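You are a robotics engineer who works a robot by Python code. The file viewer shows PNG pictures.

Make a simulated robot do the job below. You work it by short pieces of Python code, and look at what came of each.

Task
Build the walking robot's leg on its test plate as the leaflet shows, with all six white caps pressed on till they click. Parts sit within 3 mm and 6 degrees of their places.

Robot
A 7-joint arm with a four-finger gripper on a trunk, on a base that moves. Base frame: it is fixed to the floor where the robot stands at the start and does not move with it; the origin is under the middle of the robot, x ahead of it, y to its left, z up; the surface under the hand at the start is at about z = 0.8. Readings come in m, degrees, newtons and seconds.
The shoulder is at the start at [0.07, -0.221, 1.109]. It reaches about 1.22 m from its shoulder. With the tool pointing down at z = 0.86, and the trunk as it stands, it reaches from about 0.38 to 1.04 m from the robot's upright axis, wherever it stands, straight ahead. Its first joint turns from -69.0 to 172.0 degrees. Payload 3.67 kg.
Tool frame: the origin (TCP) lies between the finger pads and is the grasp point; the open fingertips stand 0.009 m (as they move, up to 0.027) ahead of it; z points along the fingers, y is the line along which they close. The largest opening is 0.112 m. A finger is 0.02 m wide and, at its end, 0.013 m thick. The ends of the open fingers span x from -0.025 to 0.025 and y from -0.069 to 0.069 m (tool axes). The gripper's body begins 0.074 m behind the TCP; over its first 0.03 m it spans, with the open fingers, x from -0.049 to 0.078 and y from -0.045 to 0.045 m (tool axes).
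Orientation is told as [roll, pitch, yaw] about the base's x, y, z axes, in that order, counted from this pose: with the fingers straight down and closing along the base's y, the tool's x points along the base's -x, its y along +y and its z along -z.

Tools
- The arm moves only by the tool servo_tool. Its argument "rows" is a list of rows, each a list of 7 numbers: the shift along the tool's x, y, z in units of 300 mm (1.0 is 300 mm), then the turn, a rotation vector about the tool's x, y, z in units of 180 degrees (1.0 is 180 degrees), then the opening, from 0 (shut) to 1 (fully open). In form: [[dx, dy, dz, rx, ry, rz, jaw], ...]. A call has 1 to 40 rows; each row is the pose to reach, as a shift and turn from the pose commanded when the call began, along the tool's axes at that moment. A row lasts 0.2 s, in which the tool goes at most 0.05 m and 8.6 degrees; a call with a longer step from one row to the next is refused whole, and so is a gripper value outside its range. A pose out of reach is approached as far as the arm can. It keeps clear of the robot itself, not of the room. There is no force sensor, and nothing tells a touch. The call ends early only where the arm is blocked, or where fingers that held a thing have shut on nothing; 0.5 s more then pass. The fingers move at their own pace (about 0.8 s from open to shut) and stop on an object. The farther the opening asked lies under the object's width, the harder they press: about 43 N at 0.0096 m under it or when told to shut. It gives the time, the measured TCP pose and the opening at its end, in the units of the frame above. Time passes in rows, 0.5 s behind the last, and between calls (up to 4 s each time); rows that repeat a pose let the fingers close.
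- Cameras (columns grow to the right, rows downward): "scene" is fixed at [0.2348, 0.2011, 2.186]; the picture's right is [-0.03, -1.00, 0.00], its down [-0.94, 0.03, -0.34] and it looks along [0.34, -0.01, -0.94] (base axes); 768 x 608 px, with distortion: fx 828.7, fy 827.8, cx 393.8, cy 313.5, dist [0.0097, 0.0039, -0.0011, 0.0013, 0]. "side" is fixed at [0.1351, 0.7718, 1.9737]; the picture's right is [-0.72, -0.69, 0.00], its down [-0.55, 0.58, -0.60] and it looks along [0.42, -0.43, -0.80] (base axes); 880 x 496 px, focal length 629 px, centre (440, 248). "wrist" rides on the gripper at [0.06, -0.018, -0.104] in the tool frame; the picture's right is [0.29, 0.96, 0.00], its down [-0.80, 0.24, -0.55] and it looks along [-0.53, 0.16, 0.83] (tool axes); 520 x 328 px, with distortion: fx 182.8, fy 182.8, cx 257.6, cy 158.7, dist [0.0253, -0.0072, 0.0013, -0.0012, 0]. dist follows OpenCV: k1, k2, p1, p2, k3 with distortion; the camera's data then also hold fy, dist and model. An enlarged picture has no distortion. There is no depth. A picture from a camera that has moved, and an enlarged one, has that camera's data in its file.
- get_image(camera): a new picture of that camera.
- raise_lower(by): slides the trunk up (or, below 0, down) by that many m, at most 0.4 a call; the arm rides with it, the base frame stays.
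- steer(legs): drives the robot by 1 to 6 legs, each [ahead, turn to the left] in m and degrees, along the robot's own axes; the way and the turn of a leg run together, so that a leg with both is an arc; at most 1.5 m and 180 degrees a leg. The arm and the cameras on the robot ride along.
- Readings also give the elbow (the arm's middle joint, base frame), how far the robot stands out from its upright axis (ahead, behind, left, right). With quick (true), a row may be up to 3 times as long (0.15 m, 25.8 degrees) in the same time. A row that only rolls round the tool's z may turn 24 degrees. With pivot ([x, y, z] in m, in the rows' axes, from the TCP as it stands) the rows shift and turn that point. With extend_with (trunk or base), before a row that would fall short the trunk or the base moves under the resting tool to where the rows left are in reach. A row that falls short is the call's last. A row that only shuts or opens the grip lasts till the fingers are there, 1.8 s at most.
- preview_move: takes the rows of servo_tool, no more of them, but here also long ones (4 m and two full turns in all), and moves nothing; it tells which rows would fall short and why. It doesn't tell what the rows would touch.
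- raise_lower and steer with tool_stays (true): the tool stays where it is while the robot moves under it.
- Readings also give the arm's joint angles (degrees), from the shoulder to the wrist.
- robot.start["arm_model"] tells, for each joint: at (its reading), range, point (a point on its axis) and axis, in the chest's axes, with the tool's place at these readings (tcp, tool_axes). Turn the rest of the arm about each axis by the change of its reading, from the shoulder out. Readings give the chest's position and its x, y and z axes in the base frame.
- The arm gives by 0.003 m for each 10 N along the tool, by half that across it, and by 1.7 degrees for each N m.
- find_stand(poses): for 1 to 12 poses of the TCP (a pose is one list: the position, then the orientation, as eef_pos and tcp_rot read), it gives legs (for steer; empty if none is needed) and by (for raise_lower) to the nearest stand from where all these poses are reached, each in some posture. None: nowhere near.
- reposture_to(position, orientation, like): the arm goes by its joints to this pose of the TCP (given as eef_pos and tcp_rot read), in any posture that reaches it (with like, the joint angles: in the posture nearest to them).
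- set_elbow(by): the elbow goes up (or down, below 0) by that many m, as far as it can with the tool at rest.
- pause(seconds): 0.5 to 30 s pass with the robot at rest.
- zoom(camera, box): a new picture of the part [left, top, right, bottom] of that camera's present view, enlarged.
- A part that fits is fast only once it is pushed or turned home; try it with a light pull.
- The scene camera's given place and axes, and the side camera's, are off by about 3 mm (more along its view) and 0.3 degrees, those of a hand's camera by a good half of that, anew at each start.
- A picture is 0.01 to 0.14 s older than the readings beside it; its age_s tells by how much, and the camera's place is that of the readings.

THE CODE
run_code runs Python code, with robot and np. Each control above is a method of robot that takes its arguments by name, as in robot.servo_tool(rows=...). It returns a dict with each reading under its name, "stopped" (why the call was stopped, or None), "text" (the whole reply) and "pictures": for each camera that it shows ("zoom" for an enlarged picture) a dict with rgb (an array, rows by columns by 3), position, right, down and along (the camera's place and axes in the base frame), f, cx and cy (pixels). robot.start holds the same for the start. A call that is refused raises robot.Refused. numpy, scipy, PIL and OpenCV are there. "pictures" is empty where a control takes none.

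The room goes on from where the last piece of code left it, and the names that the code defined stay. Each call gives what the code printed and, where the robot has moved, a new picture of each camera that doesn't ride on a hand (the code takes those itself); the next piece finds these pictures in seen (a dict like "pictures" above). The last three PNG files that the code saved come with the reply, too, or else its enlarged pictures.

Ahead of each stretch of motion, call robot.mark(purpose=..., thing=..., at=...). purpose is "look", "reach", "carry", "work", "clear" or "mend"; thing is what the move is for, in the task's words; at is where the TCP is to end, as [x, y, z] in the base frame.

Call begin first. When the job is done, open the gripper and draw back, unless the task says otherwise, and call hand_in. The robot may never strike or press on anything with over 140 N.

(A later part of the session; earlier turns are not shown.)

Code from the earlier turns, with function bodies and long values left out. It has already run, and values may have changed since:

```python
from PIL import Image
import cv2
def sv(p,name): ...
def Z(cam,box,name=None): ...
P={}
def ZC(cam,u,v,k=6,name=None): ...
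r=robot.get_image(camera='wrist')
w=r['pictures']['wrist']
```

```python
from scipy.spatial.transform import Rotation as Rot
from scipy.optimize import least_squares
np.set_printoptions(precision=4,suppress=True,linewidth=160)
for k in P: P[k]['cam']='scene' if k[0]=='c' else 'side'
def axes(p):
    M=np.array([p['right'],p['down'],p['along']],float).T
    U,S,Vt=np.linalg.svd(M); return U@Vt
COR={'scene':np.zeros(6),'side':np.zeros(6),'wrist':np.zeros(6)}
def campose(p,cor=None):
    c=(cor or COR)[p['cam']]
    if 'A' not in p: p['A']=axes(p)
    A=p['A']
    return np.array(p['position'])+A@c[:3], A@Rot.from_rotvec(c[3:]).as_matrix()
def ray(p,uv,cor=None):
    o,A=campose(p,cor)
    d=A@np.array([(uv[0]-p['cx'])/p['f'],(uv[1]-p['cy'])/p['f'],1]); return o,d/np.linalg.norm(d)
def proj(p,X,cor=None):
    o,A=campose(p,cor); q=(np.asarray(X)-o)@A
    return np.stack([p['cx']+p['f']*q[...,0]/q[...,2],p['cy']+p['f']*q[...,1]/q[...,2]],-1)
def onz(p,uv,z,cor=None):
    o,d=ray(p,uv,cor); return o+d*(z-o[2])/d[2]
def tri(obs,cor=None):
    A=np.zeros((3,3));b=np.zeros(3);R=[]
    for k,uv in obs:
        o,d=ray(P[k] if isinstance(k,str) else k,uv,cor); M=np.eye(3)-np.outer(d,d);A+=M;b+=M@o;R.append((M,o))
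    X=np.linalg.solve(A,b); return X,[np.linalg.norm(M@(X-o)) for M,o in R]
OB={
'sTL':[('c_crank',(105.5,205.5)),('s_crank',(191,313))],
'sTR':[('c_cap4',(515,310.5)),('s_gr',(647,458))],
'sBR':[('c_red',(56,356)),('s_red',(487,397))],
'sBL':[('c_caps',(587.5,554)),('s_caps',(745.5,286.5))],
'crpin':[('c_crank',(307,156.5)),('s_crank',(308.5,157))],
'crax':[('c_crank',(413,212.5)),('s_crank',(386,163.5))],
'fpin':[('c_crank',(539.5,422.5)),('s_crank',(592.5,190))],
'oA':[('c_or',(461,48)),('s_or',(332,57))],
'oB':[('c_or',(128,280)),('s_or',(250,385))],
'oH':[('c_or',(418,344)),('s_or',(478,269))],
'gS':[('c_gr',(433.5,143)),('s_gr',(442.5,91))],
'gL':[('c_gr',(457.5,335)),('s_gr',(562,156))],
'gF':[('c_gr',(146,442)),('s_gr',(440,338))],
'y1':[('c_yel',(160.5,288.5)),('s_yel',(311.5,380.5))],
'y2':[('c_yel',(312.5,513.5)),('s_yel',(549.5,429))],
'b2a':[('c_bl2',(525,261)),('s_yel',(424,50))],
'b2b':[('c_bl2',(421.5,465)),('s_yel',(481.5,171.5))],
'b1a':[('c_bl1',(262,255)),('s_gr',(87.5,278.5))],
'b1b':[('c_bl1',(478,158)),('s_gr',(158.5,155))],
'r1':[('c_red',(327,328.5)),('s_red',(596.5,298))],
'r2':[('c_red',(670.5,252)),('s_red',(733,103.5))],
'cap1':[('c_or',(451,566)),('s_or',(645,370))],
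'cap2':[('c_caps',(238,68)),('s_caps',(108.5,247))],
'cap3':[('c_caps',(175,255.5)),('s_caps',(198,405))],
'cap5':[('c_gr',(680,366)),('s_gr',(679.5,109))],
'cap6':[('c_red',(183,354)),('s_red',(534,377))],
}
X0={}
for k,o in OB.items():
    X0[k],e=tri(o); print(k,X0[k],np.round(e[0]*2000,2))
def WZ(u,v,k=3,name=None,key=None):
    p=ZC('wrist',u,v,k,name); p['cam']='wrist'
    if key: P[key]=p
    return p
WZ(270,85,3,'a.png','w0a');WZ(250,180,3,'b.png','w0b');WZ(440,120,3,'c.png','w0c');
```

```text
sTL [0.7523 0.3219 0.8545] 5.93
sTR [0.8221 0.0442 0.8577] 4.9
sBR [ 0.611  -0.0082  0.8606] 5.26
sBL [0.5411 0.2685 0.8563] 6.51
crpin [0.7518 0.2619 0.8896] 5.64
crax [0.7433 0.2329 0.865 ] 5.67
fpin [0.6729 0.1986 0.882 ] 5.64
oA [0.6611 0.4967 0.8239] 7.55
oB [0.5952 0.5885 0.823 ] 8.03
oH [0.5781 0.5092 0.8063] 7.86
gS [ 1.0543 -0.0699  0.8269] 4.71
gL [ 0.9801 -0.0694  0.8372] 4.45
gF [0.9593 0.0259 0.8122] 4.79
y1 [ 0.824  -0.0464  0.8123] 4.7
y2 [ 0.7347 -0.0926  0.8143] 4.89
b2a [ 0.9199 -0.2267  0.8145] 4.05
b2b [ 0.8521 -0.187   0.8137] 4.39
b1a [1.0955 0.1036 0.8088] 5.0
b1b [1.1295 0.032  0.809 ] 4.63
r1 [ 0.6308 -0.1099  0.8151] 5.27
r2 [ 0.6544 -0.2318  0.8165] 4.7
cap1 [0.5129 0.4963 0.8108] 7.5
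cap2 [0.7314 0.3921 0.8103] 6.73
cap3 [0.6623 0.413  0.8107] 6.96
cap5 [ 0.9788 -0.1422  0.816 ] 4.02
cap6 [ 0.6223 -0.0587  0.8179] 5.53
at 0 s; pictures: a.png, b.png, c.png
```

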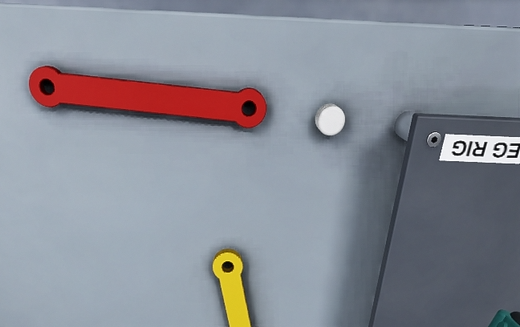

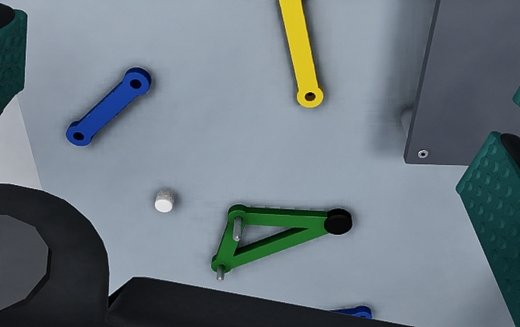

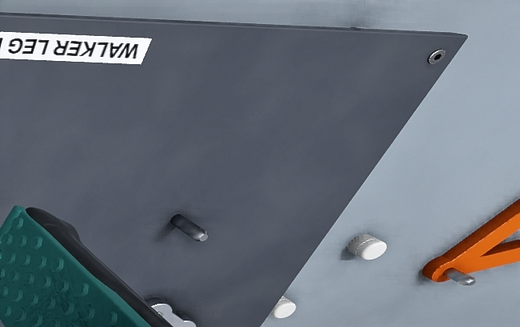

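```python
from scipy.ndimage import map_coordinates, gaussian_filter
for k,o in {'r2':('w0a',(47.5,87)),'r1':('w0a',(248,107.5)),'cap6':('w0a',(331.5,119.5)),'sBR':('w0a',(433.5,139)),'y2':('w0a',(227.5,266.5)),
 'y1':('w0b',(310,97)),'b2b':('w0b',(135,84)),'b2a':('w0b',(79,135.5)),'cap5':('w0b',(162.5,204.5)),'sTR':('w0b',(423,153.5)),'gL':('w0b',(236.5,238.5)),'gS':('w0b',(220,278)),
 'sBL':('w0c',(437,57)),'fpin':('w0c',(203.5,237)),'cap3':('w0c',(374,249.5))}.items(): OB[k].append(o)
GR={'bar':['oH','y1','y2','b2a','b2b','b1a','b1b','r1','r2'],'scr':['sTL','sTR','sBR','sBL'],'cap':['cap1','cap2','cap3','cap4','cap5','cap6'],'sp':['oA','oB','gS']}
def bundle(OB,GR,extra=None,show=True):
    keys=list(OB); cams=['scene','side','wrist']
    stations=sorted({tuple(np.round(P[k]['position'],5)) for o in OB.values() for k,_ in o if P[k]['cam']=='wrist'})
    sid={k:stations.index(tuple(np.round(P[k]['position'],5))) for o in OB.values() for k,_ in o if P[k]['cam']=='wrist'}
    ns=len(stations)
    x0=np.concatenate([np.concatenate([COR[c] for c in cams]),np.zeros(6*ns)]+[tri(OB[k])[0] for k in keys])
    def un(x):
        cor={c:x[6*i:6*i+6] for i,c in enumerate(cams)}; st=x[18:18+6*ns].reshape(-1,6)
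        return cor,st,dict(zip(keys,x[18+6*ns:].reshape(-1,3)))
    def f(x,det=False):
        cor,st,X=un(x); r=[];D=[]
        cp={}
        for k in keys:
            for pk,uv in OB[k]:
                p=P[pk]
                if pk not in cp:
                    cp[pk]=campose(p,cor if p['cam']!='wrist' else {'wrist':cor['wrist']+st[sid[pk]]})
                o,A=cp[pk]; q=(X[k]-o)@A
                e=np.array([p['cx']+p['f']*q[0]/q[2]-uv[0],p['cy']+p['f']*q[1]/q[2]-uv[1]])
                s=np.hypot(0.6,0.00010*p['f']/q[2])
                r+=list(e/s); D.append((k,pk,e*q[2]/p['f']*1000))
        for g,l in GR.items():
            z=np.array([X[k][2] for k in l if k in X]); r+=list((z-z.mean())/0.0001)
        for c in cams:
            s=0.6 if c=='wrist' else 1
            r+=list(cor[c][:3]/(np.array([.002,.002,.004])*s))+list(cor[c][3:]/(np.radians(0.25)*s))
        for s_ in st: r+=list(s_[:3]/0.0003)+list(s_[3:]/np.radians(0.07))
        if extra: r+=list(extra(cor,X))
        return D if det else np.array(r)
    s=least_squares(f,x0,x_scale=1e-3,loss='soft_l1',f_scale=2)
    cor,st,X=un(s.x)
    C=np.linalg.inv(s.jac.T@s.jac); sd=np.sqrt(np.diag(C))
    if show:
        for i,c in enumerate(cams): print(c,cor[c][:3]*1000,np.degrees(cor[c][3:]),'sd',np.round(sd[6*i:6*i+3]*1000,2),np.round(np.degrees(sd[6*i+3:6*i+6]),2))
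        for a,b in zip(stations,st): print('st',np.array(a),np.round(b[:3]*1000,2),np.round(np.degrees(b[3:]),2))
        D=f(s.x,True)
        for i,k in enumerate(keys): print(k,X[k],np.round(sd[18+6*ns+3*i:21+6*ns+3*i]*1000,1),[round(float(np.linalg.norm(e)),2) for kk,pk,e in D if kk==k])
    return cor,X
cor,X=bundle(OB,GR)
print(r['text']); print(r['eef_pos'],r['tcp_rot'])
```

```text
scene [-0.899   0.1385 -2.3878] [-0.3641 -0.0417 -0.1262] sd [1.64 1.54 2.75] [0.08 0.08 0.1 ]
side [1.656  0.313  1.8497] [-0.148  -0.0503  0.1669] sd [1.73 1.5  3.06] [0.05 0.07 0.1 ]
wrist [-0.0795  0.4322  1.0516] [-0.0361 -0.05    0.1443] sd [1.14 1.12 2.1 ] [0.11 0.09 0.1 ]
st [ 0.5854 -0.1382  1.1933] [-0.    0.03  0.02] [-0.01 -0.01  0.03]
sTL [0.7445 0.3249 0.8568] [1.9 1.6 2.4] [0.08, 0.11]
sTR [0.8153 0.0474 0.8568] [1.9 1.4 2.4] [0.01, 0.07, 0.28]
sBR [ 0.6058 -0.0064  0.8568] [1.6 1.2 2.4] [0.15, 0.2, 0.06]
sBL [0.5349 0.2712 0.8568] [1.6 1.4 2.4] [0.15, 0.11, 0.44]
crpin [0.7443 0.2649 0.8911] [1.8 1.5 2.4] [0.02, 0.02]
crax [0.736  0.236  0.8661] [1.8 1.5 2.5] [0.02, 0.03]
fpin [0.6663 0.2015 0.8821] [1.7 1.4 2.4] [0.02, 0.05, 0.24]
oA [0.6532 0.499  0.8277] [1.9 1.9 2.5] [0.17, 0.21]
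oB [0.5874 0.5904 0.8277] [1.9 2.1 2.5] [0.15, 0.17]
oH [0.5705 0.5115 0.8107] [1.8 1.9 2.6] [0.13, 0.18]
gS [ 1.0455 -0.0655  0.8276] [2.5 1.7 2.5] [0.23, 0.39, 1.16]
gL [ 0.9725 -0.0657  0.8365] [2.3 1.6 2.6] [0.04, 0.13, 0.26]
gF [0.9513 0.0297 0.8125] [2.3 1.6 2.7] [0.04, 0.06]
y1 [ 0.8175 -0.0433  0.8107] [2.  1.4 2.6] [0.17, 0.07, 0.71]
y2 [ 0.7292 -0.0905  0.8107] [1.8 1.4 2.6] [0.08, 0.08, 0.1]
b2a [ 0.9142 -0.2242  0.8107] [2.2 1.6 2.6] [0.05, 0.19, 0.24]
b2b [ 0.8463 -0.1844  0.8107] [2.1 1.5 2.6] [0.03, 0.2, 0.79]
b1a [1.0857 0.1077 0.8107] [2.6 1.8 2.6] [0.06, 0.12]
b1b [1.1195 0.0365 0.8107] [2.7 1.8 2.6] [0.03, 0.05]
r1 [ 0.6256 -0.1083  0.8107] [1.7 1.3 2.6] [0.11, 0.08, 0.49]
r2 [ 0.6498 -0.2308  0.8107] [1.8 1.5 2.6] [0.15, 0.1, 0.6]
cap1 [0.5059 0.4986 0.8142] [1.7 1.9 2.5] [0.17, 0.21]
cap2 [0.723  0.395  0.8141] [1.9 1.8 2.5] [0.14, 0.14]
cap3 [0.6544 0.4157 0.8142] [1.8 1.8 2.5] [0.15, 0.13, 0.67]
cap5 [ 0.9719 -0.1389  0.8141] [2.3 1.6 2.5] [0.12, 0.12, 0.99]
cap6 [ 0.6169 -0.0568  0.8142] [1.7 1.3 2.5] [0.15, 0.05, 0.5]
taken
Traceback (most recent call last):
  File "code12", line 46, in <module>
    print(r['text']); print(r['eef_pos'],r['tcp_rot'])
                            ~^^^^^^^^^^^
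KeyError: 'eef_pos'
at 0 s; pictures: none, as the robot has not moved
```

```python
COR.update(cor)
print(robot.start['eef_pos'],robot.start['tcp_rot'])
d2=lambda a,b:np.linalg.norm((np.array(a)-np.array(b))[:2])
Ln={n:d2(X[a],X[b]) for n,(a,b) in dict(yel=('y1','y2'),red=('r1','r2'),b1=('b1a','b1b'),b2=('b2a','b2b'),HA=('oH','oA'),HB=('oH','oB'),AB=('oA','oB'),SL=('gS','gL'),LF=('gL','gF'),SF=('gS','gF'),cr=('crpin','crax')).items()}
print({k:round(v*1000,2) for k,v in Ln.items()})
def cc(a,ra,b,rb,s):
    a=np.array(a[:2]);b=np.array(b[:2]);d=np.linalg.norm(b-a);u=(b-a)/d;t=(d*d+ra*ra-rb*rb)/(2*d)
    return a+u*t+s*np.array([-u[1],u[0]])*np.sqrt(ra*ra-t*t)
def targets(F,C,Ln):
    A=cc(F,Ln['HA'],C,Ln['yel'],1);L=cc(F,Ln['b2'],C,Ln['red'],-1);B=cc(F,Ln['HB'],A,Ln['AB'],1);S=cc(B,Ln['b1'],L,Ln['SL'],-1);T=cc(S,Ln['SF'],L,Ln['LF'],-1)
    return dict(F=np.array(F[:2]),C=np.array(C[:2]),A=A,B=B,L=L,S=S,T=T)
TG=targets(X['fpin'],X['crpin'],Ln)
H=cv2.getPerspectiveTransform(np.float32([[92,242],[585.5,98],[654.5,403.5],[181.5,544.5]]),np.float32([X[k][:2] for k in['sTL','sTR','sBR','sBL']]))
for k,uv in dict(F=(306,343),C=(198.5,234.5),A=(165,385),B=(328.5,456),L=(412,257.5),S=(423.5,363),T=(573,194)).items():
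    q=H@np.array([*uv,1]);print(k,TG[k],q[:2]/q[2],(q[:2]/q[2]-TG[k])*1000)
P['c0']=Z('scene',[0,0,768,608]);P['c0']['cam']='scene'
P['s0']=dict(robot.start['pictures']['side']);P['s0']['cam']='side'
for n,a,b in [('board corner',(157,104),(172,240)),('leaf TL',(84,173),(178,289)),('leaf TR',(347,100),(317,138)),('leaf BR',(378,251),(386,240)),('leaf BL',(152,318),(279,390)),('sign TL',(463,78),(346,123)),('sign TR',(567,50),(389,79)),('table NR',(700,351),(599,161)),('table NL',(158,505),(409,494))]:
    print(n,tri([('c0',a),('s0',b)]))
def crop(p,u,v,h=60,k=6):
    im=Image.fromarray(p['rgb']).crop((int(u-h),int(v-h),int(u+h),int(v+h))).resize((2*h*k,2*h*k),Image.BICUBIC);return np.array(im)
Image.fromarray(np.vstack([np.hstack([crop(P['s_crank'],592,212,50,4),crop(P['s_crank'],312,195,50,4),crop(P['s_gr'],562,190,50,4)]),np.hstack([crop(P['s_gr'],680,120,50,4),crop(P['s_yel'],550,435,50,4),crop(P['c_or'],420,345,50,4)])])).save('a.png')
```

```text
[0.645, -0.1211, 1.0888] [0.0, 0.0, 0.0]
{'yel': np.float64(100.15), 'red': np.float64(124.84), 'b1': np.float64(78.87), 'b2': np.float64(78.68), 'HA': np.float64(83.66), 'HB': np.float64(80.71), 'AB': np.float64(112.62), 'SL': np.float64(72.91), 'LF': np.float64(97.7), 'SF': np.float64(133.92), 'cr': np.float64(30.09)}
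F [0.6663 0.2015] [0.6668 0.202 ] [0.5033 0.4657]
C [0.7443 0.2649] [0.7443 0.2651] [-0.0141  0.2308]
A [0.6458 0.2826] [0.6459 0.2825] [ 0.1784 -0.0783]
B [0.587  0.1865] [0.5881 0.1865] [ 1.1007 -0.0766]
L [0.7186 0.1428] [0.7187 0.1426] [ 0.0787 -0.145 ]
S [0.6462 0.1344] [0.6469 0.133 ] [ 0.6876 -1.4653]
T [0.7504 0.0504] [0.753 0.051] [2.5467 0.5984]
board corner (array([1.0601, 0.5855, 0.9665]), [np.float64(0.0023195196051807687), np.float64(0.0023195196051807396)])
leaf TL (array([0.8694, 0.6556, 1.068 ]), [np.float64(0.00036898802695620864), np.float64(0.0003689880269560722)])
leaf TR (array([0.9847, 0.2532, 1.07  ]), [np.float64(0.0010884679641719047), np.float64(0.0010884679641718145)])
leaf BR (array([0.8413, 0.2139, 0.813 ]), [np.float64(0.002373860652450256), np.float64(0.0023738606524504515)])
leaf BL (array([0.7262, 0.615 , 0.8075]), [np.float64(0.0013838696002206122), np.float64(0.0013838696002204437)])
sign TL (array([1.1708, 0.0438, 0.8583]), [np.float64(0.0005233928718794134), np.float64(0.0005233928718796408)])
sign TR (array([ 1.228 , -0.1609,  0.8536]), [np.float64(0.0023082104699373726), np.float64(0.0023082104699375023)])
table NR (array([ 0.634 , -0.3397,  0.8124]), [np.float64(0.0005465915230087594), np.float64(0.0005465915230086398)])
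table NL (array([0.3981, 0.5794, 0.8194]), [np.float64(0.001140541981690568), np.float64(0.0011405419816906208)])
at 0 s; pictures: a.png
```

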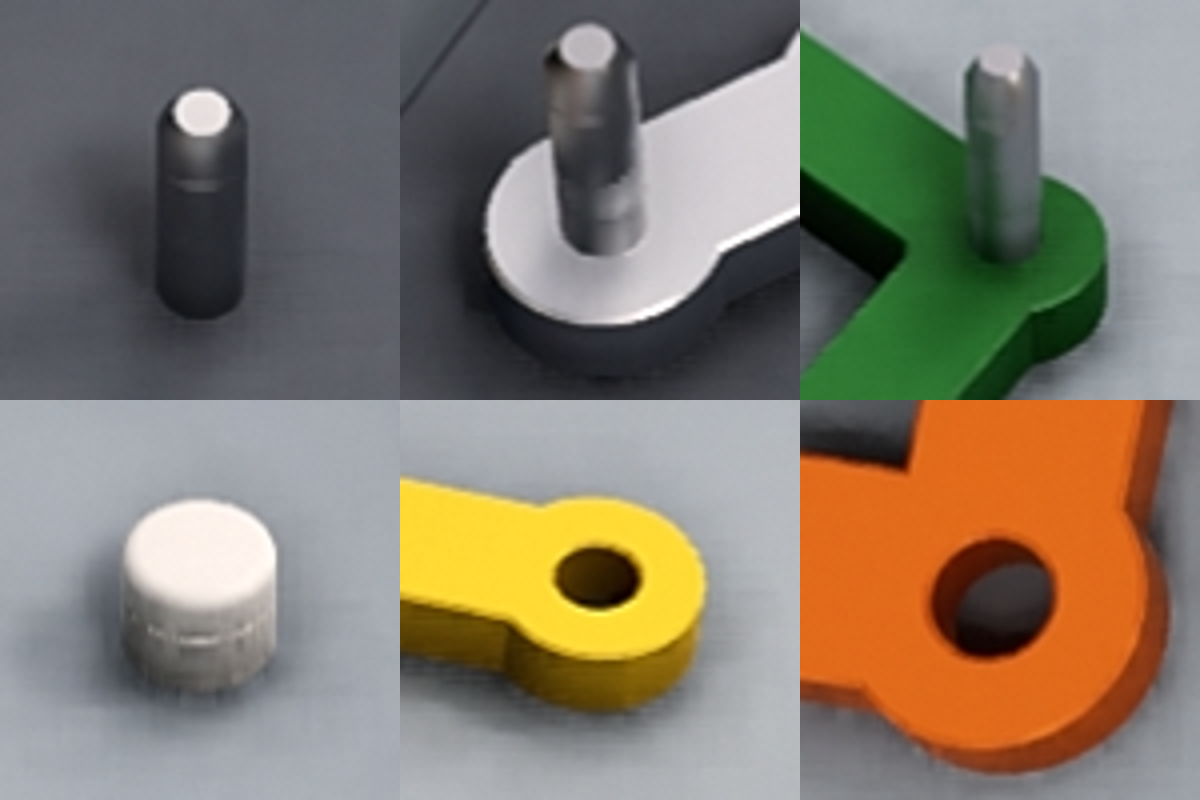

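```python
def samp(p,uv):
    if 'g' not in p: p['g']=gaussian_filter(p['rgb'].astype(float),(0.6,0.6,0))
    return np.stack([map_coordinates(p['g'][...,c],[uv[...,1],uv[...,0]],order=1,mode='nearest') for c in range(3)],-1)
def fitc(p,uv,z,r,w=0.0009,arc=None,fixr=False,it=3):
    if isinstance(p,str): p=P[p]
    c=onz(p,uv,z); th=np.linspace(0,2*np.pi,72,endpoint=False) if arc is None else np.radians(np.linspace(arc[0],arc[1],50))
    D=np.stack([np.cos(th),np.sin(th),0*th],-1); r0=r
    for i in range(it):
        rs=r+np.linspace(-w,w,41)
        I=samp(p,proj(p,c+D[:,None]*rs[None,:,None])); G=np.linalg.norm(np.gradient(I,axis=1),axis=2); G=gaussian_filter(G,(0,2.0))
        j=G.argmax(1); Wt=np.clip(G-0.6*G.max(1,keepdims=True),0,None)*(abs(np.arange(41)[None]-j[:,None])<14); re=(Wt*rs).sum(1)/(Wt.sum(1)+1e-12)
        ok=(j>1)&(j<39)
        if ok.sum()<8: return np.array(uv,float),r,9,0
        E=(c+D*re[:,None])[ok,:2]
        s=least_squares(lambda q:np.r_[np.linalg.norm(E-q[:2],axis=1)-q[2],(q[2]-r0)*(30 if fixr else 0)]*1e4,[c[0],c[1],r],loss='cauchy',f_scale=1.0,x_scale=1e-3)
        c=np.array([s.x[0],s.x[1],z]); r=r0 if fixr else s.x[2]
    return proj(p,c),r,np.median(abs(s.fun))/10,ok.mean()
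def rad(k):
    if k.startswith('cap'): return None
    if k in('sTL','sTR','sBR','sBL','crax'): return 0.0039
    if k in('crpin','fpin','oA','oB','gS','gL'): return 0.0024
    if k=='gF': return None
    return 0.0044
OB2={}
for k,o in OB.items():
    OB2[k]=[]
    for pk,uv in o:
        if rad(k) is None: OB2[k].append((pk,uv)); continue
        q,rr,e,okk=fitc(pk,uv,X[k][2],rad(k),w=0.0012 if pk[0]!='w' else 0.0016)
        print(k,pk,np.round(q-uv,2),round(rr*1000,2),round(e,3),round(okk,2))
        OB2[k].append((pk,tuple(q)))
```

```text
sTL c_crank [0.11 0.05] 3.83 0.036 1.0
sTL s_crank [0.32 0.01] 3.83 0.044 1.0
sTR c_cap4 [-0.18 -0.19] 3.85 0.043 1.0
sTR s_gr [-0.31 -0.69] 3.82 0.069 1.0
sTR w0b [-0.51 -0.06] 3.95 0.053 0.76
sBR c_red [-0.12 -0.06] 3.85 0.054 1.0
sBR s_red [-0.19  0.22] 3.73 0.051 1.0
sBR w0a [0.12 0.04] 3.89 0.068 0.79
sBL c_caps [-0.33 -0.32] 3.81 0.03 1.0
sBL s_caps [ 0.14 -0.13] 3.78 0.067 1.0
sBL w0c [-0.34 -0.71] 3.97 0.091 0.71
crpin c_crank [-0.19 -0.37] 2.48 0.036 0.92
crpin s_crank [-0.09 -0.65] 2.44 0.023 1.0
crax c_crank [-1.16 -1.08] 3.73 0.079 1.0
crax s_crank [-0.88  0.6 ] 3.97 0.079 0.92
fpin c_crank [-0.61 -0.42] 2.42 0.008 1.0
fpin s_crank [-0.38 -0.24] 2.48 0.025 1.0
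fpin w0c [-0.18  0.41] 2.42 0.06 0.97
oA c_or [-0.85 -0.13] 2.78 0.117 0.9
oA s_or [-0.04 -0.36] 2.68 0.066 0.94
oB c_or [-1.66  3.1 ] 3.04 0.221 0.85
oB s_or [-0.86  2.6 ] 3.2 0.07 0.81
oH c_or [-0.21  0.2 ] 4.41 0.023 1.0
oH s_or [-0.57  0.09] 4.4 0.035 1.0
gS c_gr [-0.06 -0.4 ] 2.41 0.024 1.0
gS s_gr [-0.53 -2.61] 2.44 0.064 0.96
gS w0b [-0.54 -0.31] 1.23 0.12 0.96
gL c_gr [-0.21 -0.02] 2.45 0.025 1.0
gL s_gr [-0.02 -1.48] 2.42 0.088 0.99
gL w0b [-0.37  0.14] 2.62 0.113 0.92
y1 c_yel [-0.75  0.11] 4.36 0.046 1.0
y1 s_yel [-0.11 -0.03] 4.35 0.07 1.0
y1 w0b [-0.36 -0.71] 4.36 0.071 1.0
y2 c_yel [-0.32 -0.32] 4.36 0.028 1.0
y2 s_yel [-0.53  0.  ] 4.34 0.067 1.0
y2 w0a [-0.21  0.02] 4.35 0.065 1.0
b2a c_bl2 [-0.02 -0.  ] 4.45 0.062 1.0
b2a s_yel [-0.67  0.02] 4.35 0.087 1.0
b2a w0b [-0.94  0.48] 4.45 0.1 1.0
b2b c_bl2 [-0.76  0.14] 4.44 0.053 1.0
b2b s_yel [-0.42 -0.73] 4.5 0.057 1.0
b2b w0b [ 0.2  -0.43] 4.48 0.052 1.0
b1a c_bl1 [-0.35  0.33] 4.44 0.059 1.0
b1a s_gr [-0.63 -0.02] 4.4 0.13 1.0
b1b c_bl1 [-0.56  0.3 ] 4.43 0.064 1.0
b1b s_gr [-0.83 -0.  ] 4.33 0.076 1.0
r1 c_red [0.08 0.5 ] 4.46 0.056 1.0
r1 s_red [ 0.03 -0.06] 4.52 0.076 1.0
r1 w0a [0.45 0.69] 4.51 0.048 1.0
r2 c_red [-0.48  0.13] 4.49 0.075 1.0
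r2 s_red [-0.33 -0.15] 4.54 0.058 1.0
r2 w0a [-1.04 -0.41] 4.47 0.048 1.0
at 0 s; pictures: none, as the robot has not moved
```

```python
for k in ['oA','oB','gS','gL']:
    OB2[k]=[(pk,(q if np.linalg.norm(np.array(q)-uv)<1.0 else (uv[0]-.3,uv[1]-.3))) for (pk,uv),(_,q) in zip(OB[k],OB2[k]) if not(pk[0]=='w' and k=='gS')]
for k in OB2:
    if rad(k) is None: OB2[k]=[(pk,(uv[0]-.3,uv[1]-.2)) for pk,uv in OB[k] if pk[0]!='w']
cor,X=bundle(OB2,GR,show=False);COR.update(cor)
def outline(V,Rb,hw,skip=()):
    V=[np.array(v,float) for v in V];n=len(V);pts=[];ns=[]
    E=[(0,1)] if n==2 else [(0,1),(1,2),(2,0)]
    cen=np.mean(V,0)
    for i in range(n):
        if i in skip: continue
        ds=[(V[j]-V[i])/np.linalg.norm(V[j]-V[i]) for j in range(n) if j!=i]
        m=-np.sum(ds,0);a0=np.arctan2(m[1],m[0]);half=np.pi-np.radians(52)-(0 if n==2 else np.arccos(ds[0]@ds[1])/2)
        for a in a0+np.linspace(-half,half,30):
            d=np.array([np.cos(a),np.sin(a)]);pts.append(V[i]+Rb*d);ns.append(d)
    for i,j in E:
        L=np.linalg.norm(V[j]-V[i]);u=(V[j]-V[i])/L;nn=np.array([-u[1],u[0]])
        for s in(1,-1):
            a,b=0.014+(0.008 if i in skip else 0),L-0.014-(0.008 if j in skip else 0)
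            if n==3 and (cen-V[i])@(s*nn)>0:
                k=3-i-j;ai=np.arccos(u@(V[k]-V[i])/np.linalg.norm(V[k]-V[i]));aj=np.arccos(-u@(V[k]-V[j])/np.linalg.norm(V[k]-V[j]))
                a,b=hw/np.tan(ai/2)+0.009,L-hw/np.tan(aj/2)-0.009
            for t in np.linspace(a,b,20): pts.append(V[i]+u*t+s*hw*nn);ns.append(s*nn)
    return np.array(pts),np.array(ns)
def colmask(I,col):
    R,G,B=I[...,0],I[...,1],I[...,2]
    return {'o':(R>1.5*G)&(R>2.2*B),'r':(R>2*G)&(R>2*B),'y':(R>1.6*B)&(G>1.4*B),'g':(G>1.4*R)&(G>1.35*B),'b':(B>1.6*R)&(B>1.35*G)}[col]
def fitpart(pics,V,col,zt,th=0.008,Rb=0.011,hw=0.0078,skip=(),free='shape',w=0.0013,draw=None,bad=None):
    V=np.array(V,float)[:,:2];n=len(V);V0=V.copy();c0=V.mean(0)
    def un(x):
        if free=='shape': return x[:2*n].reshape(n,2),zt,x[-3],x[-2],x[-1]
        a=x[2]/0.05;Rm=np.array([[np.cos(a),-np.sin(a)],[np.sin(a),np.cos(a)]])
        return (V0-c0)@Rm.T+c0+x[:2],zt+(x[3] if free=='posez' else 0),th,Rb,hw
    x=np.r_[V.ravel(),th,Rb,hw] if free=='shape' else np.zeros(4 if free=='posez' else 3)
    pics=[P[p] if isinstance(p,str) else p for p in pics]
    for it in range(4):
        Vv,z,t,rb,h=un(x);pt,nn=outline(Vv,rb,h,skip);M=[]
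        for p in pics:
            o,_=campose(p);front=((o[:2]-pt)*nn).sum(1)>0
            Q=np.c_[pt,z-t*front];N=np.c_[nn,0*front];rs=np.linspace(-1,1,41)*(w if it<2 else min(w,0.0012))
            UV=proj(p,Q[:,None]+N[:,None]*rs[None,:,None]);I=samp(p,UV);G=gaussian_filter(np.linalg.norm(np.gradient(I,axis=1),axis=2),(0,2))
            j=G.argmax(1);Wt=np.clip(G-0.6*G.max(1,keepdims=True),0,None)*(abs(np.arange(41)[None]-j[:,None])<12);re=(Wt*rs).sum(1)/(Wt.sum(1)+1e-12)
            Ii=samp(p,proj(p,Q+N*(re-0.0009)[:,None]));Io=samp(p,proj(p,Q+N*(re+0.0012)[:,None]))
            Hh,Ww=p['rgb'].shape[:2]
            ok=(j>1)&(j<39)&colmask(Ii,col)&~colmask(Io,col)&(UV[...,0].min(1)>1)&(UV[...,0].max(1)<Ww-2)&(UV[...,1].min(1)>1)&(UV[...,1].max(1)<Hh-2)
            uv=proj(p,Q+N*re[:,None]);D=np.array([ray(p,q)[1] for q in uv]);M.append((o,D,ok,front,uv))
        def f(x):
            Vv,z,t,rb,h=un(x);pt,nn=outline(Vv,rb,h,skip);r=[]
            for o,D,ok,front,uv in M:
                E=o+D*((z-t*front-o[2])/D[:,2])[:,None];r.append((((E[:,:2]-pt)*nn).sum(1))[ok])
            return np.concatenate(r)*1e4
        s=least_squares(f,x,loss='cauchy',f_scale=(4 if it<1 else 1.2),x_scale=1e-3);x=s.x
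    if draw:
        ims=[]
        for p,(o,D,ok,front,uv) in zip(pics,M):
            im=p['rgb'].copy();Vv,z,t,rb,h=un(x);pt,nn=outline(Vv,rb,h,skip)
            for q,k_ in zip(proj(p,np.c_[pt,z-t*front]),ok): cv2.circle(im,(int(round(q[0])),int(round(q[1]))),1,(255,255,255) if k_ else (255,0,255),-1)
            ims.append(im)
        mosaic(ims,draw)
    return un(x),round(float(np.median(abs(s.fun))/10),3),[int(m[2].sum()) for m in M]
def mosaic(ims,name,cols=2):
    ims=[i['rgb'] if isinstance(i,dict) else i for i in ims]
    h=max(i.shape[0] for i in ims);w=max(i.shape[1] for i in ims);cols=min(cols,len(ims));rows=-(-len(ims)//cols)
    o=np.zeros((h*rows,w*cols,3),np.uint8)
    for n,i in enumerate(ims): o[n//cols*h:n//cols*h+i.shape[0],n%cols*w:n%cols*w+i.shape[1]]=i
    Image.fromarray(o).save(name)
zt=X['oH'][2];print(zt)
FP={}
for nm,pics,ks,col,skip in [('or',['c_or','s_or'],['oH','oA','oB'],'o',()),('gr',['c_gr','s_gr'],['gL','gS','gF'],'g',(2,)),('yel',['c_yel','s_yel'],['y1','y2'],'y',()),('red',['c_red','s_red'],['r1','r2'],'r',()),('b1',['c_bl1','s_gr'],['b1a','b1b'],'b',()),('b2',['c_bl2','s_yel'],['b2a','b2b'],'b',())]:
    V=np.array([X[k] for k in ks]);(Vv,z,t,rb,h),e,nk=fitpart(pics,V,col,zt,skip=skip,draw='a.png' if nm=='gr' else None);FP[nm]=Vv
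    print(nm,np.round((Vv-V[:,:2])*1000,2).tolist(),np.round([t*1000,rb*1000,h*1000],2),e,nk,[round(d2(Vv[i],Vv[i-1])*1000,2) for i in range(len(Vv))],[round(d2(V[i],V[i-1])*1000,2) for i in range(len(Vv))])
for k in X: print(k,X[k])
```

```text
0.8103842188732304
or [[0.12, -0.03], [-0.2, -0.02], [-0.65, -0.15]] [ 8.81 10.83  7.85] 0.044 [201, 181] [np.float64(80.33), np.float64(83.2), np.float64(112.7)] [np.float64(80.61), np.float64(83.51), np.float64(112.54)]
gr [[-0.5, 0.25], [0.18, -0.08], [0.12, 0.23]] [ 8.04 10.97  8.02] 0.036 [167, 166] [np.float64(97.61), np.float64(73.46), np.float64(134.05)] [np.float64(97.77), np.float64(72.77), np.float64(133.78)]
yel [[-0.02, 0.0], [0.09, 0.04]] [ 8.15 10.93  7.99] 0.04 [98, 99] [np.float64(99.92), np.float64(99.92)] [np.float64(100.03), np.float64(100.03)]
red [[0.07, 0.12], [0.02, 0.08]] [ 8.32 10.9   7.92] 0.032 [99, 98] [np.float64(124.94), np.float64(124.94)] [np.float64(124.92), np.float64(124.92)]
b1 [[0.09, 0.1], [0.05, 0.07]] [ 8.14 10.95  7.98] 0.077 [100, 97] [np.float64(78.86), np.float64(78.86)] [np.float64(78.84), np.float64(78.84)]
b2 [[0.05, 0.1], [0.05, 0.03]] [ 8.29 10.91  7.99] 0.041 [100, 96] [np.float64(78.82), np.float64(78.82)] [np.float64(78.86), np.float64(78.86)]
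sTL [0.7446 0.3251 0.8568]
sTR [0.8155 0.0476 0.8568]
sBR [ 0.6058 -0.0059  0.8568]
sBL [0.5349 0.2716 0.8568]
crpin [0.7445 0.2652 0.8913]
crax [0.7366 0.2365 0.8656]
fpin [0.6664 0.2019 0.8822]
oA [0.6534 0.4995 0.828 ]
oB [0.5877 0.5909 0.828 ]
oH [0.5708 0.512  0.8104]
gS [ 1.0455 -0.0653  0.8279]
gL [ 0.9728 -0.0655  0.8362]
gF [0.9515 0.0299 0.8122]
y1 [ 0.8176 -0.043   0.8104]
y2 [ 0.7293 -0.0901  0.8104]
b2a [ 0.9143 -0.224   0.8104]
b2b [ 0.8464 -0.184   0.8104]
b1a [1.086  0.108  0.8104]
b1b [1.1199 0.0368 0.8104]
r1 [ 0.6256 -0.108   0.8104]
r2 [ 0.6497 -0.2305  0.8104]
cap1 [0.5062 0.4991 0.8138]
cap2 [0.7234 0.3954 0.8138]
cap3 [0.6549 0.4161 0.8138]
cap5 [ 0.9721 -0.1386  0.8138]
cap6 [ 0.6172 -0.0565  0.8138]
at 0 s; pictures: a.png
```

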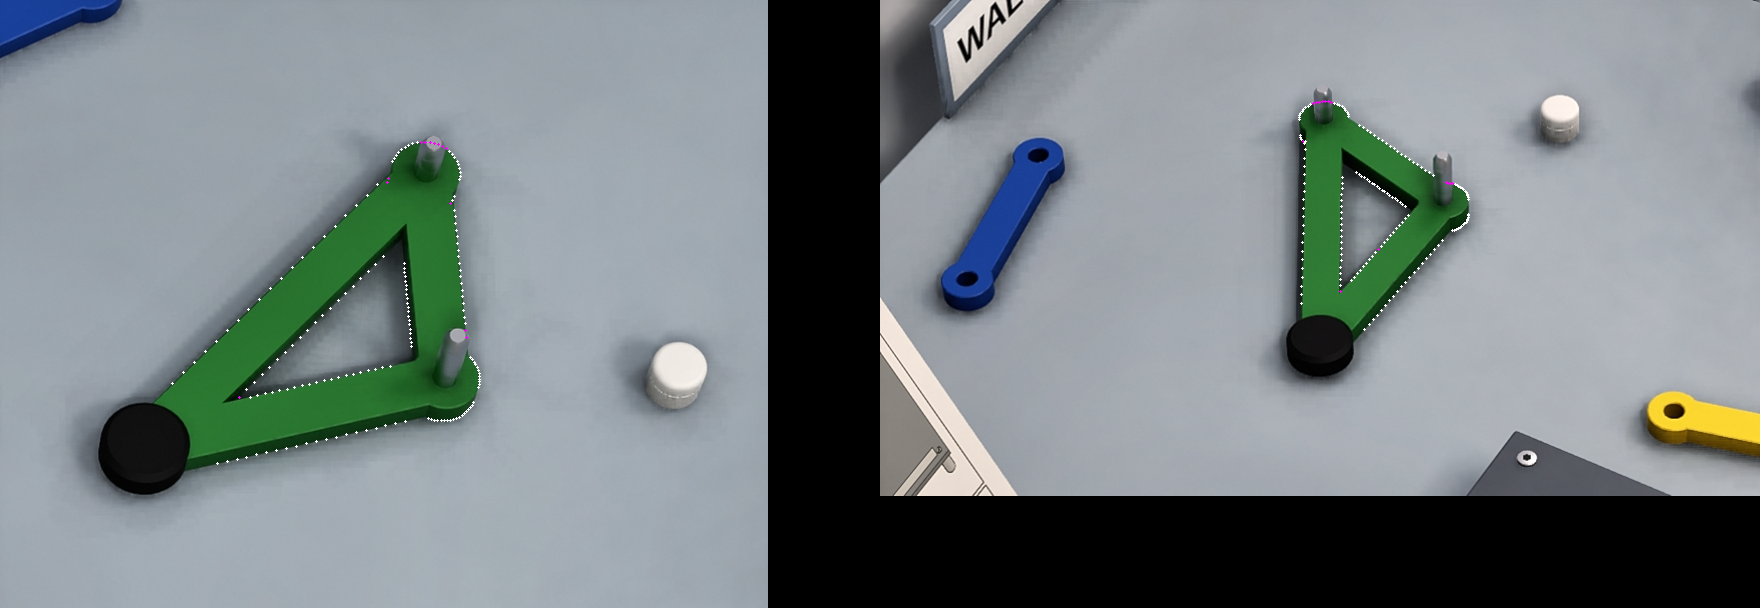

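```python
Ln=dict(yel=.1,red=.1249,b1=.0788,b2=.0788,HA=.0832,HB=.0803,AB=.1126,SL=.0734,LF=.0977,SF=.1340)
TG=targets(X['fpin'],X['crpin'],Ln);print(TG)
X['cap4']=onz(P['c_cap4'],(163.2,228.8),X['cap1'][2]);print(X['cap4'])
R0=np.diag([-1.,1,-1])
def RM(rpy): return Rot.from_euler('xyz',rpy,degrees=True).as_matrix()@R0
ST=robot.start
def intool(p,st):
    R=RM(st['tcp_rot']);t=np.array(st['eef_pos']);q={k:v for k,v in p.items() if k!='A'}
    q['position']=R.T@(p['position']-t)
    for k in('right','down','along'): q[k]=R.T@p[k]
    return q
p=WZ(260,164,1,None,'w0full');q=intool(p,ST);print(q['position'],q['right'],q['down'],q['along'],p['f'],p['cx'],p['cy'])
a=WZ(120,155,2,None,'w0L');b=WZ(385,200,2,None,'w0R')
mosaic([cv2.resize(i['rgb'],None,fx=2,fy=2,interpolation=cv2.INTER_CUBIC) for i in(a,b)],'a.png',1)
poses=[[0.595,0.53,0.83,0,0,-54],[0.64,0.22,0.885,0,0,58],[0.99,-0.05,0.83,0,0,135],[0.70,0.12,0.885,0,0,-39],[1.103,0.072,0.83,0,0,-65],[1.103,0.072,0.95,0,0,-65],[0.88,-0.204,0.83,0,0,-30],[0.637,-0.17,0.83,0,0,-79],[0.506,0.499,0.83,0,0,0],[0.617,-0.057,0.83,0,0,-75],[0.587,0.187,0.9,0,0,0],[0.73,0.2,0.9,0,0,-102]]
print(robot.find_stand(poses=poses)['text'])
ZC('side',700,370,2,'b.png');
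```

```text
{'F': array([0.6664, 0.2019]), 'C': array([0.7445, 0.2652]), 'A': array([0.646 , 0.2826]), 'B': array([0.5877, 0.1862]), 'L': array([0.7187, 0.143 ]), 'S': array([0.646 , 0.1332]), 'T': array([0.7518, 0.051 ])}
[0.8647 0.1482 0.8138]
[ 0.0596 -0.0171 -0.1045] [ 0.2897  0.9572 -0.0018] [-0.7986  0.2407 -0.5516] [-0.5276  0.1613  0.8341] 184.5 255.8 159.3
legs: [[0.0, 26.6], [0.1677, 0.0], [0.0, 3.4]]
by: 0.2
at 0 s; pictures: scene, side, a.png, b.png
```

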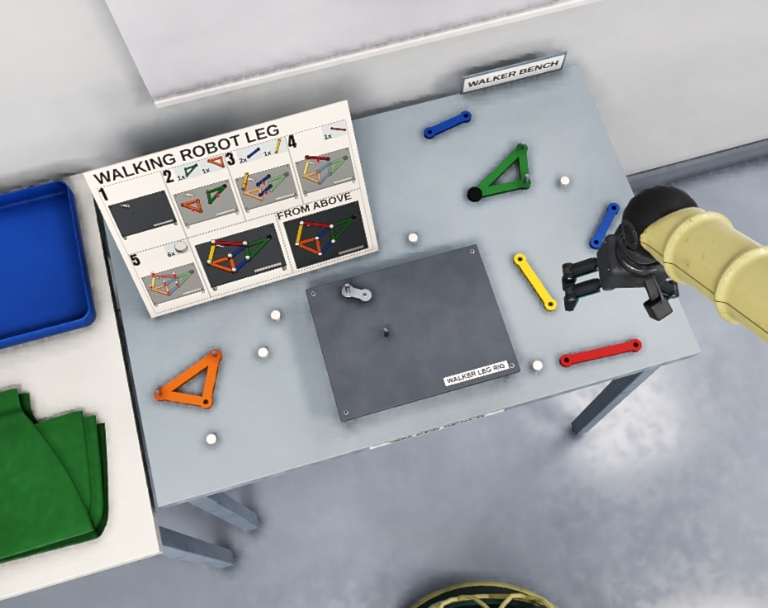

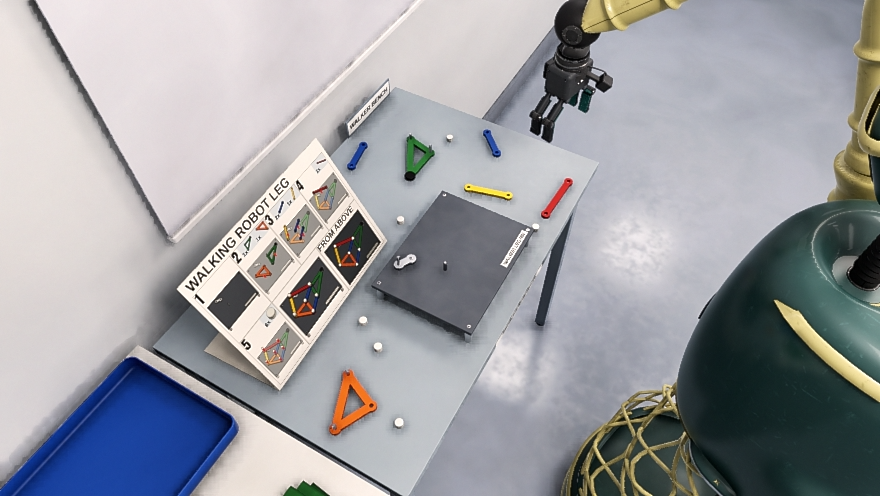

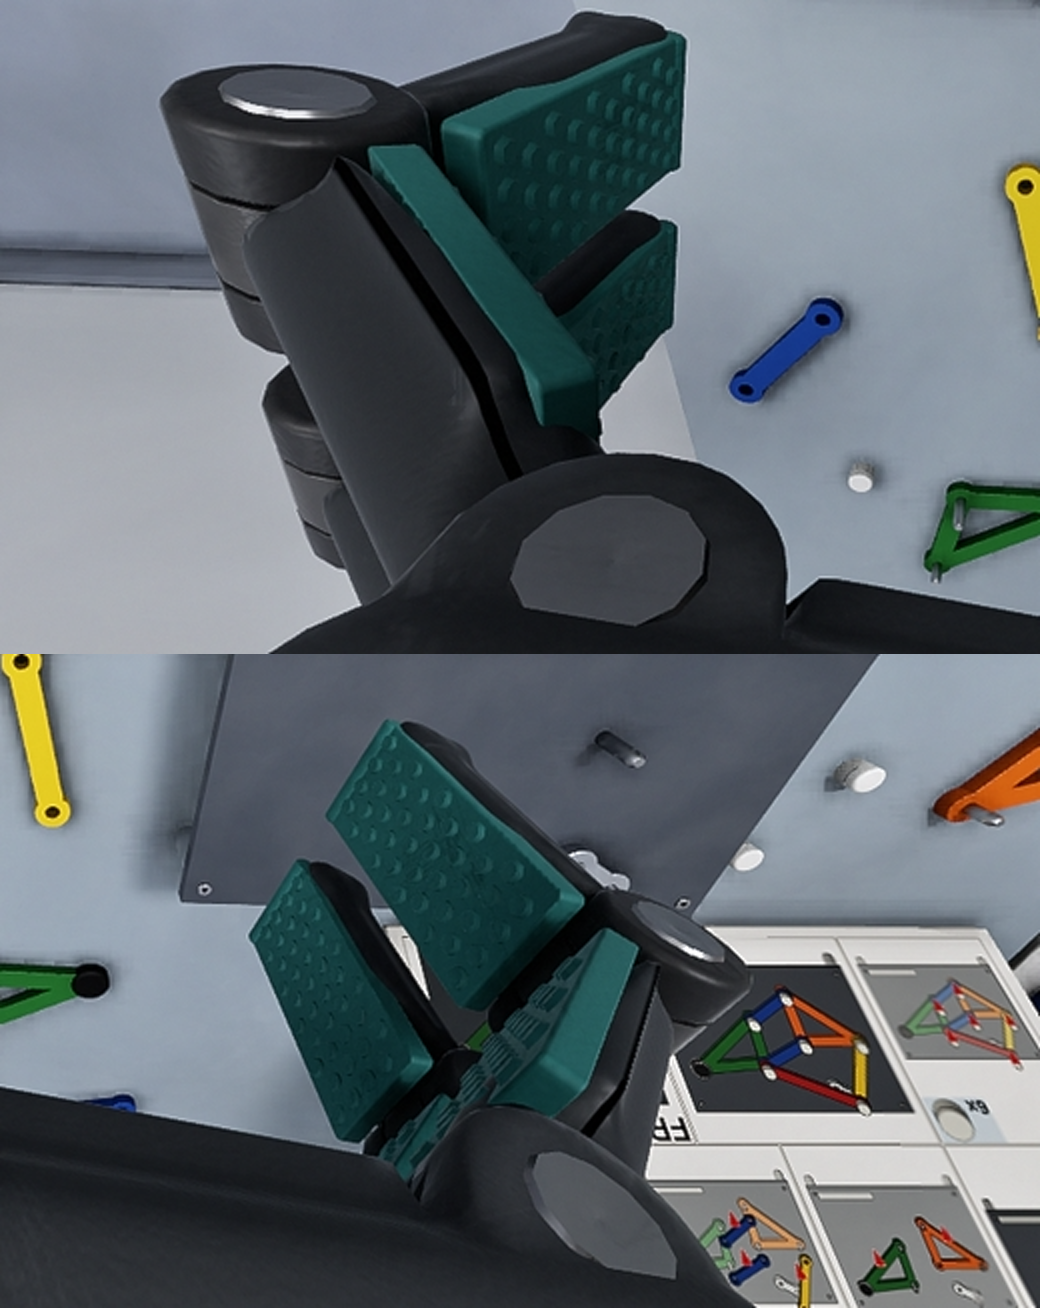

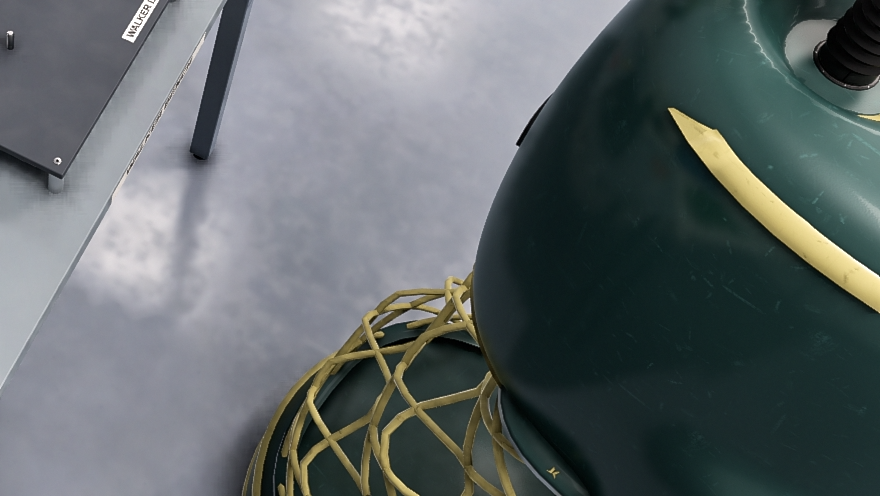

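```python
qL=intool(P['w0L'],ST);qR=intool(P['w0R'],ST)
def sym(a,b,qL=qL,qR=qR):
    o1,d1=ray(qL,a);o2,d2_=ray(qR,b);m=np.array([1,-1,1]);o2=o2*m;d2_=d2_*m
    t=np.linalg.lstsq(np.c_[d1,-d2_],o2-o1,rcond=None)[0];A=o1+t[0]*d1;B=o2+t[1]*d2_;return (A+B)/2*1000,np.linalg.norm(A-B)*1000
h=lambda u,v:(u/2-.25,(v%654)/2-.25)
for n,a,b in[('prox',(609,560),(603,1218)),('dist',(296,88),(680,927)),('tip1',(685,36),(389,720)),('tip2',(681,168),(327,818)),('tip3',(677,223),(300,860)),('tip4',(673,324),(250,937)),('padtop',(482,135),(570,905))]:
    print(n,sym(h(*a),h(*b)))
AM=ST['arm_model']
def fk(q):
    R=np.eye(3);t=np.zeros(3);pts=[]
    for i in range(7):
        Ri=Rot.from_rotvec(np.radians(q[i]-AM['at'][i])*np.array(AM['axis'][i])).as_matrix();p=np.array(AM['point'][i])
        pts.append(R@p+t);t=R@(p-Ri@p)+t;R=R@Ri
    return R@np.array(AM['tcp'])+t,R@np.array(AM['tool_axes']).T,pts
pt=np.array(AM['point']);print(np.linalg.norm(pt[3]-pt[1]),np.linalg.norm(pt[5]-pt[3]))
CMD={'p':np.array(ST['eef_pos']),'R':RM(ST['tcp_rot']),'j':1.0}
def row(p,R,j,base=None):
    b=base or CMD
    return list(b['R'].T@(np.array(p)-b['p'])/0.3)+list(Rot.from_matrix(b['R'].T@R).as_rotvec()/np.pi)+[j]
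for ps in poses:
    print(ps,robot.preview_move(rows=[row(ps[:3],RM(ps[3:]),1)])['text'])
```

```text
prox (array([ 28.1494, -26.7467, -81.7125]), np.float64(0.012120979523319943))
dist (array([ 28.1888, -65.9508, -45.263 ]), np.float64(0.1276625330288004))
tip1 (array([ 27.2963, -52.7657,  -1.3733]), np.float64(0.00198133370921749))
tip2 (array([  9.1152, -52.1386,  -2.3914]), np.float64(0.16315302756472919))
tip3 (array([ -0.2949, -52.609 ,  -1.6375]), np.float64(0.23702669445128868))
tip4 (array([-19.0804, -52.563 ,  -1.4763]), np.float64(0.2403484109479837))
padtop (array([ 27.6838, -52.9007, -44.8818]), np.float64(0.7195820023142623))
0.5212971225702286 0.4813981096763883
[0.595, 0.53, 0.83, 0, 0, -54] would fall short: row 1 (row 1: the arm would meet the robot's body; short by 0.047 m and 4.0 degrees; no clear posture reaches the last pose from here; it does with the tool turned by [24.0, 18.0, 0.0] degrees about the base axes; with extend_with the robot looks for a place from which the rows are in reach)
[0.64, 0.22, 0.885, 0, 0, 58] every row is in reach
[0.99, -0.05, 0.83, 0, 0, 135] every row is in reach
[0.7, 0.12, 0.885, 0, 0, -39] every row is in reach
[1.103, 0.072, 0.83, 0, 0, -65] would fall short: row 1 (row 1: the arm is stretched; short by 0.081 m and 9.0 degrees; no clear posture reaches the last pose from here; it does with the base 0.2 m ahead and 0.0 to the left; with extend_with the robot looks for a place from which the rows are in reach)
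[1.103, 0.072, 0.95, 0, 0, -65] would fall short: row 1 (row 1: the arm is stretched; short by 0.078 m and 10.0 degrees; no clear posture reaches the last pose from here; it does with the base 0.2 m ahead and 0.0 to the left; with extend_with the robot looks for a place from which the rows are in reach)
[0.88, -0.204, 0.83, 0, 0, -30] every row is in reach
[0.637, -0.17, 0.83, 0, 0, -79] every row is in reach
[0.506, 0.499, 0.83, 0, 0, 0] would fall short: row 1 (row 1: the arm would meet the robot's body; short by 0.011 m and 0.0 degrees; no clear posture reaches the last pose from here; it does with the tool turned by [21.0, 21.0, 0.0] degrees about the base axes; with extend_with the robot looks for a place from which the rows are in reach)
[0.617, -0.057, 0.83, 0, 0, -75] every row is in reach
[0.587, 0.187, 0.9, 0, 0, 0] every row is in reach
[0.73, 0.2, 0.9, 0, 0, -102] every row is in reach
at 0 s; pictures: scene, side
```

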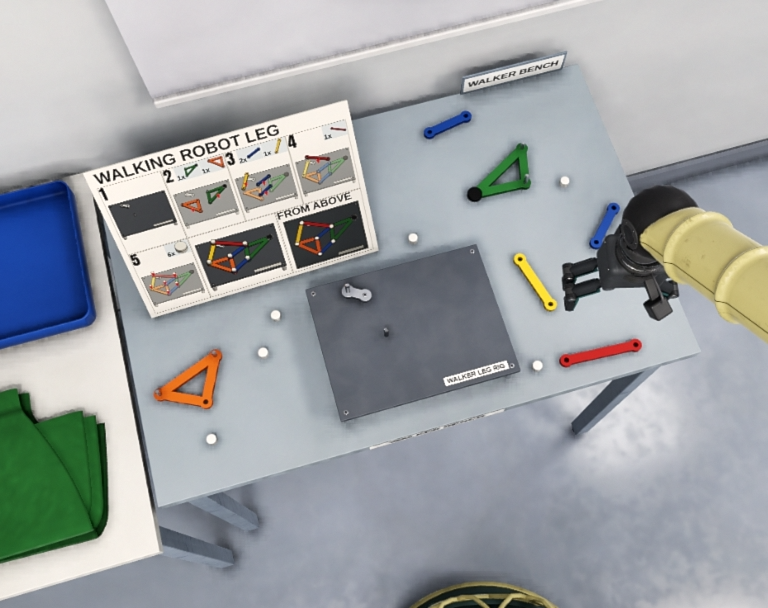

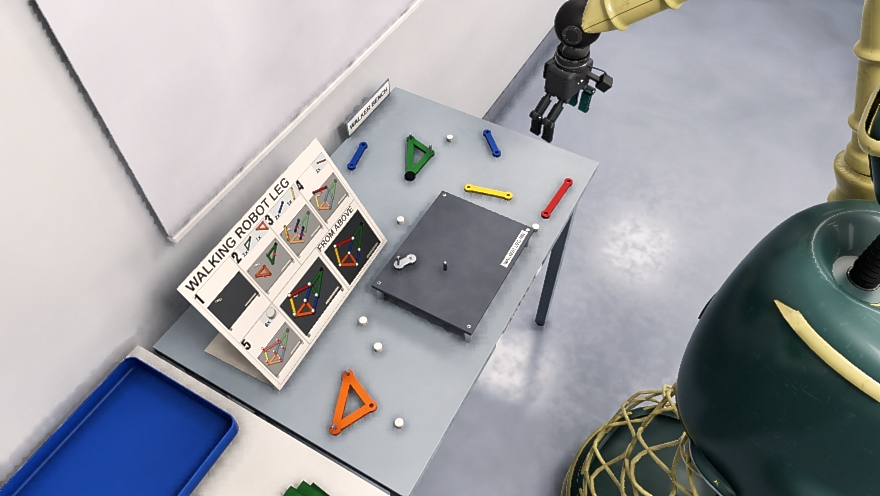

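```python
def tipz(w): 
    dy=0.0422-(0.112-w)/2; return 0.009+np.sqrt(0.0576**2-dy**2)-0.0392-0.0003
ZT=0.8023
def trigrip(V):
    H,A,B=V;u=(B-A)/np.linalg.norm(B-A);ft=A+u*((H-A)@u);n=(ft-H)/np.linalg.norm(ft-H)
    a=H-n*0.0098;b=ft+n*0.008
    return (a+b)/2,np.degrees(np.arctan2(n[1],n[0]))-90,np.linalg.norm(b-a)
go,yo,wo=trigrip(FP['or']);print(go,yo,wo,trigrip(FP['gr']))
robot.mark(purpose='reach',thing='orange triangle',at=[float(go[0]),float(go[1]),ZT+0.0015+float(tipz(wo))])
r=robot.steer(legs=[[0,40]]);print(r['text'])
ST=r;CMD={'p':np.array(ST['eef_pos']),'R':RM(ST['tcp_rot']),'j':1.0}
for ps in poses:
    print(ps,robot.preview_move(rows=[row(ps[:3],RM(ps[3:]),1)])['text'])
p=WZ(260,164,1,None,'w1full');q=intool(p,ST);print(q['position'],q['right'],q['down'],q['along'])
big=lambda p,k=2:cv2.resize(p['rgb'],None,fx=k,fy=k,interpolation=cv2.INTER_CUBIC)
mosaic([big(p)],'a.png')
```

```text
[0.5942 0.5288] -54.06216782813101 0.07702863777000481 (array([ 0.9902, -0.0476]), np.float64(-45.440212111343456), np.float64(0.07007284821651918))
time_s: 2.4
eef_pos: [0.5731, 0.3215, 1.0881]
tcp_rot: [-0.1, 0.0, 40.1]
width: 0.112
joint angles: [161.0, 3.5, 14.6, 112.4, -10.3, -50.4, 19.3]
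elbow: [0.3632, -0.013, 1.5879]
trunk travel left (down, up): [-0.557, 0.283]
robot x, y, heading: [-0.0005, 0.0012, 40.0]
stands out: [0.711, 0.28, 0.3, 0.315]
chest position: [0.0003, -0.0007, 1.1097]
chest axes: [[0.7667, 0.642, -0.0001], [-0.642, 0.7667, 0.0006], [0.0004, -0.0004, 1.0]]
[0.595, 0.53, 0.83, 0, 0, -54] every row is in reach
[0.64, 0.22, 0.885, 0, 0, 58] every row is in reach
[0.99, -0.05, 0.83, 0, 0, 135] every row is in reach
[0.7, 0.12, 0.885, 0, 0, -39] every row is in reach
[1.103, 0.072, 0.83, 0, 0, -65] every row is in reach
[1.103, 0.072, 0.95, 0, 0, -65] every row is in reach
[0.88, -0.204, 0.83, 0, 0, -30] every row is in reach
[0.637, -0.17, 0.83, 0, 0, -79] every row is in reach
[0.506, 0.499, 0.83, 0, 0, 0] every row is in reach
[0.617, -0.057, 0.83, 0, 0, -75] every row is in reach
[0.587, 0.187, 0.9, 0, 0, 0] every row is in reach
[0.73, 0.2, 0.9, 0, 0, -102] every row is in reach
[ 0.0611 -0.0171 -0.1052] [ 0.2865  0.9581 -0.001 ] [-0.7977  0.2379 -0.5542] [-0.5308  0.1595  0.8324]
at 2 s; pictures: scene, side, a.png
```

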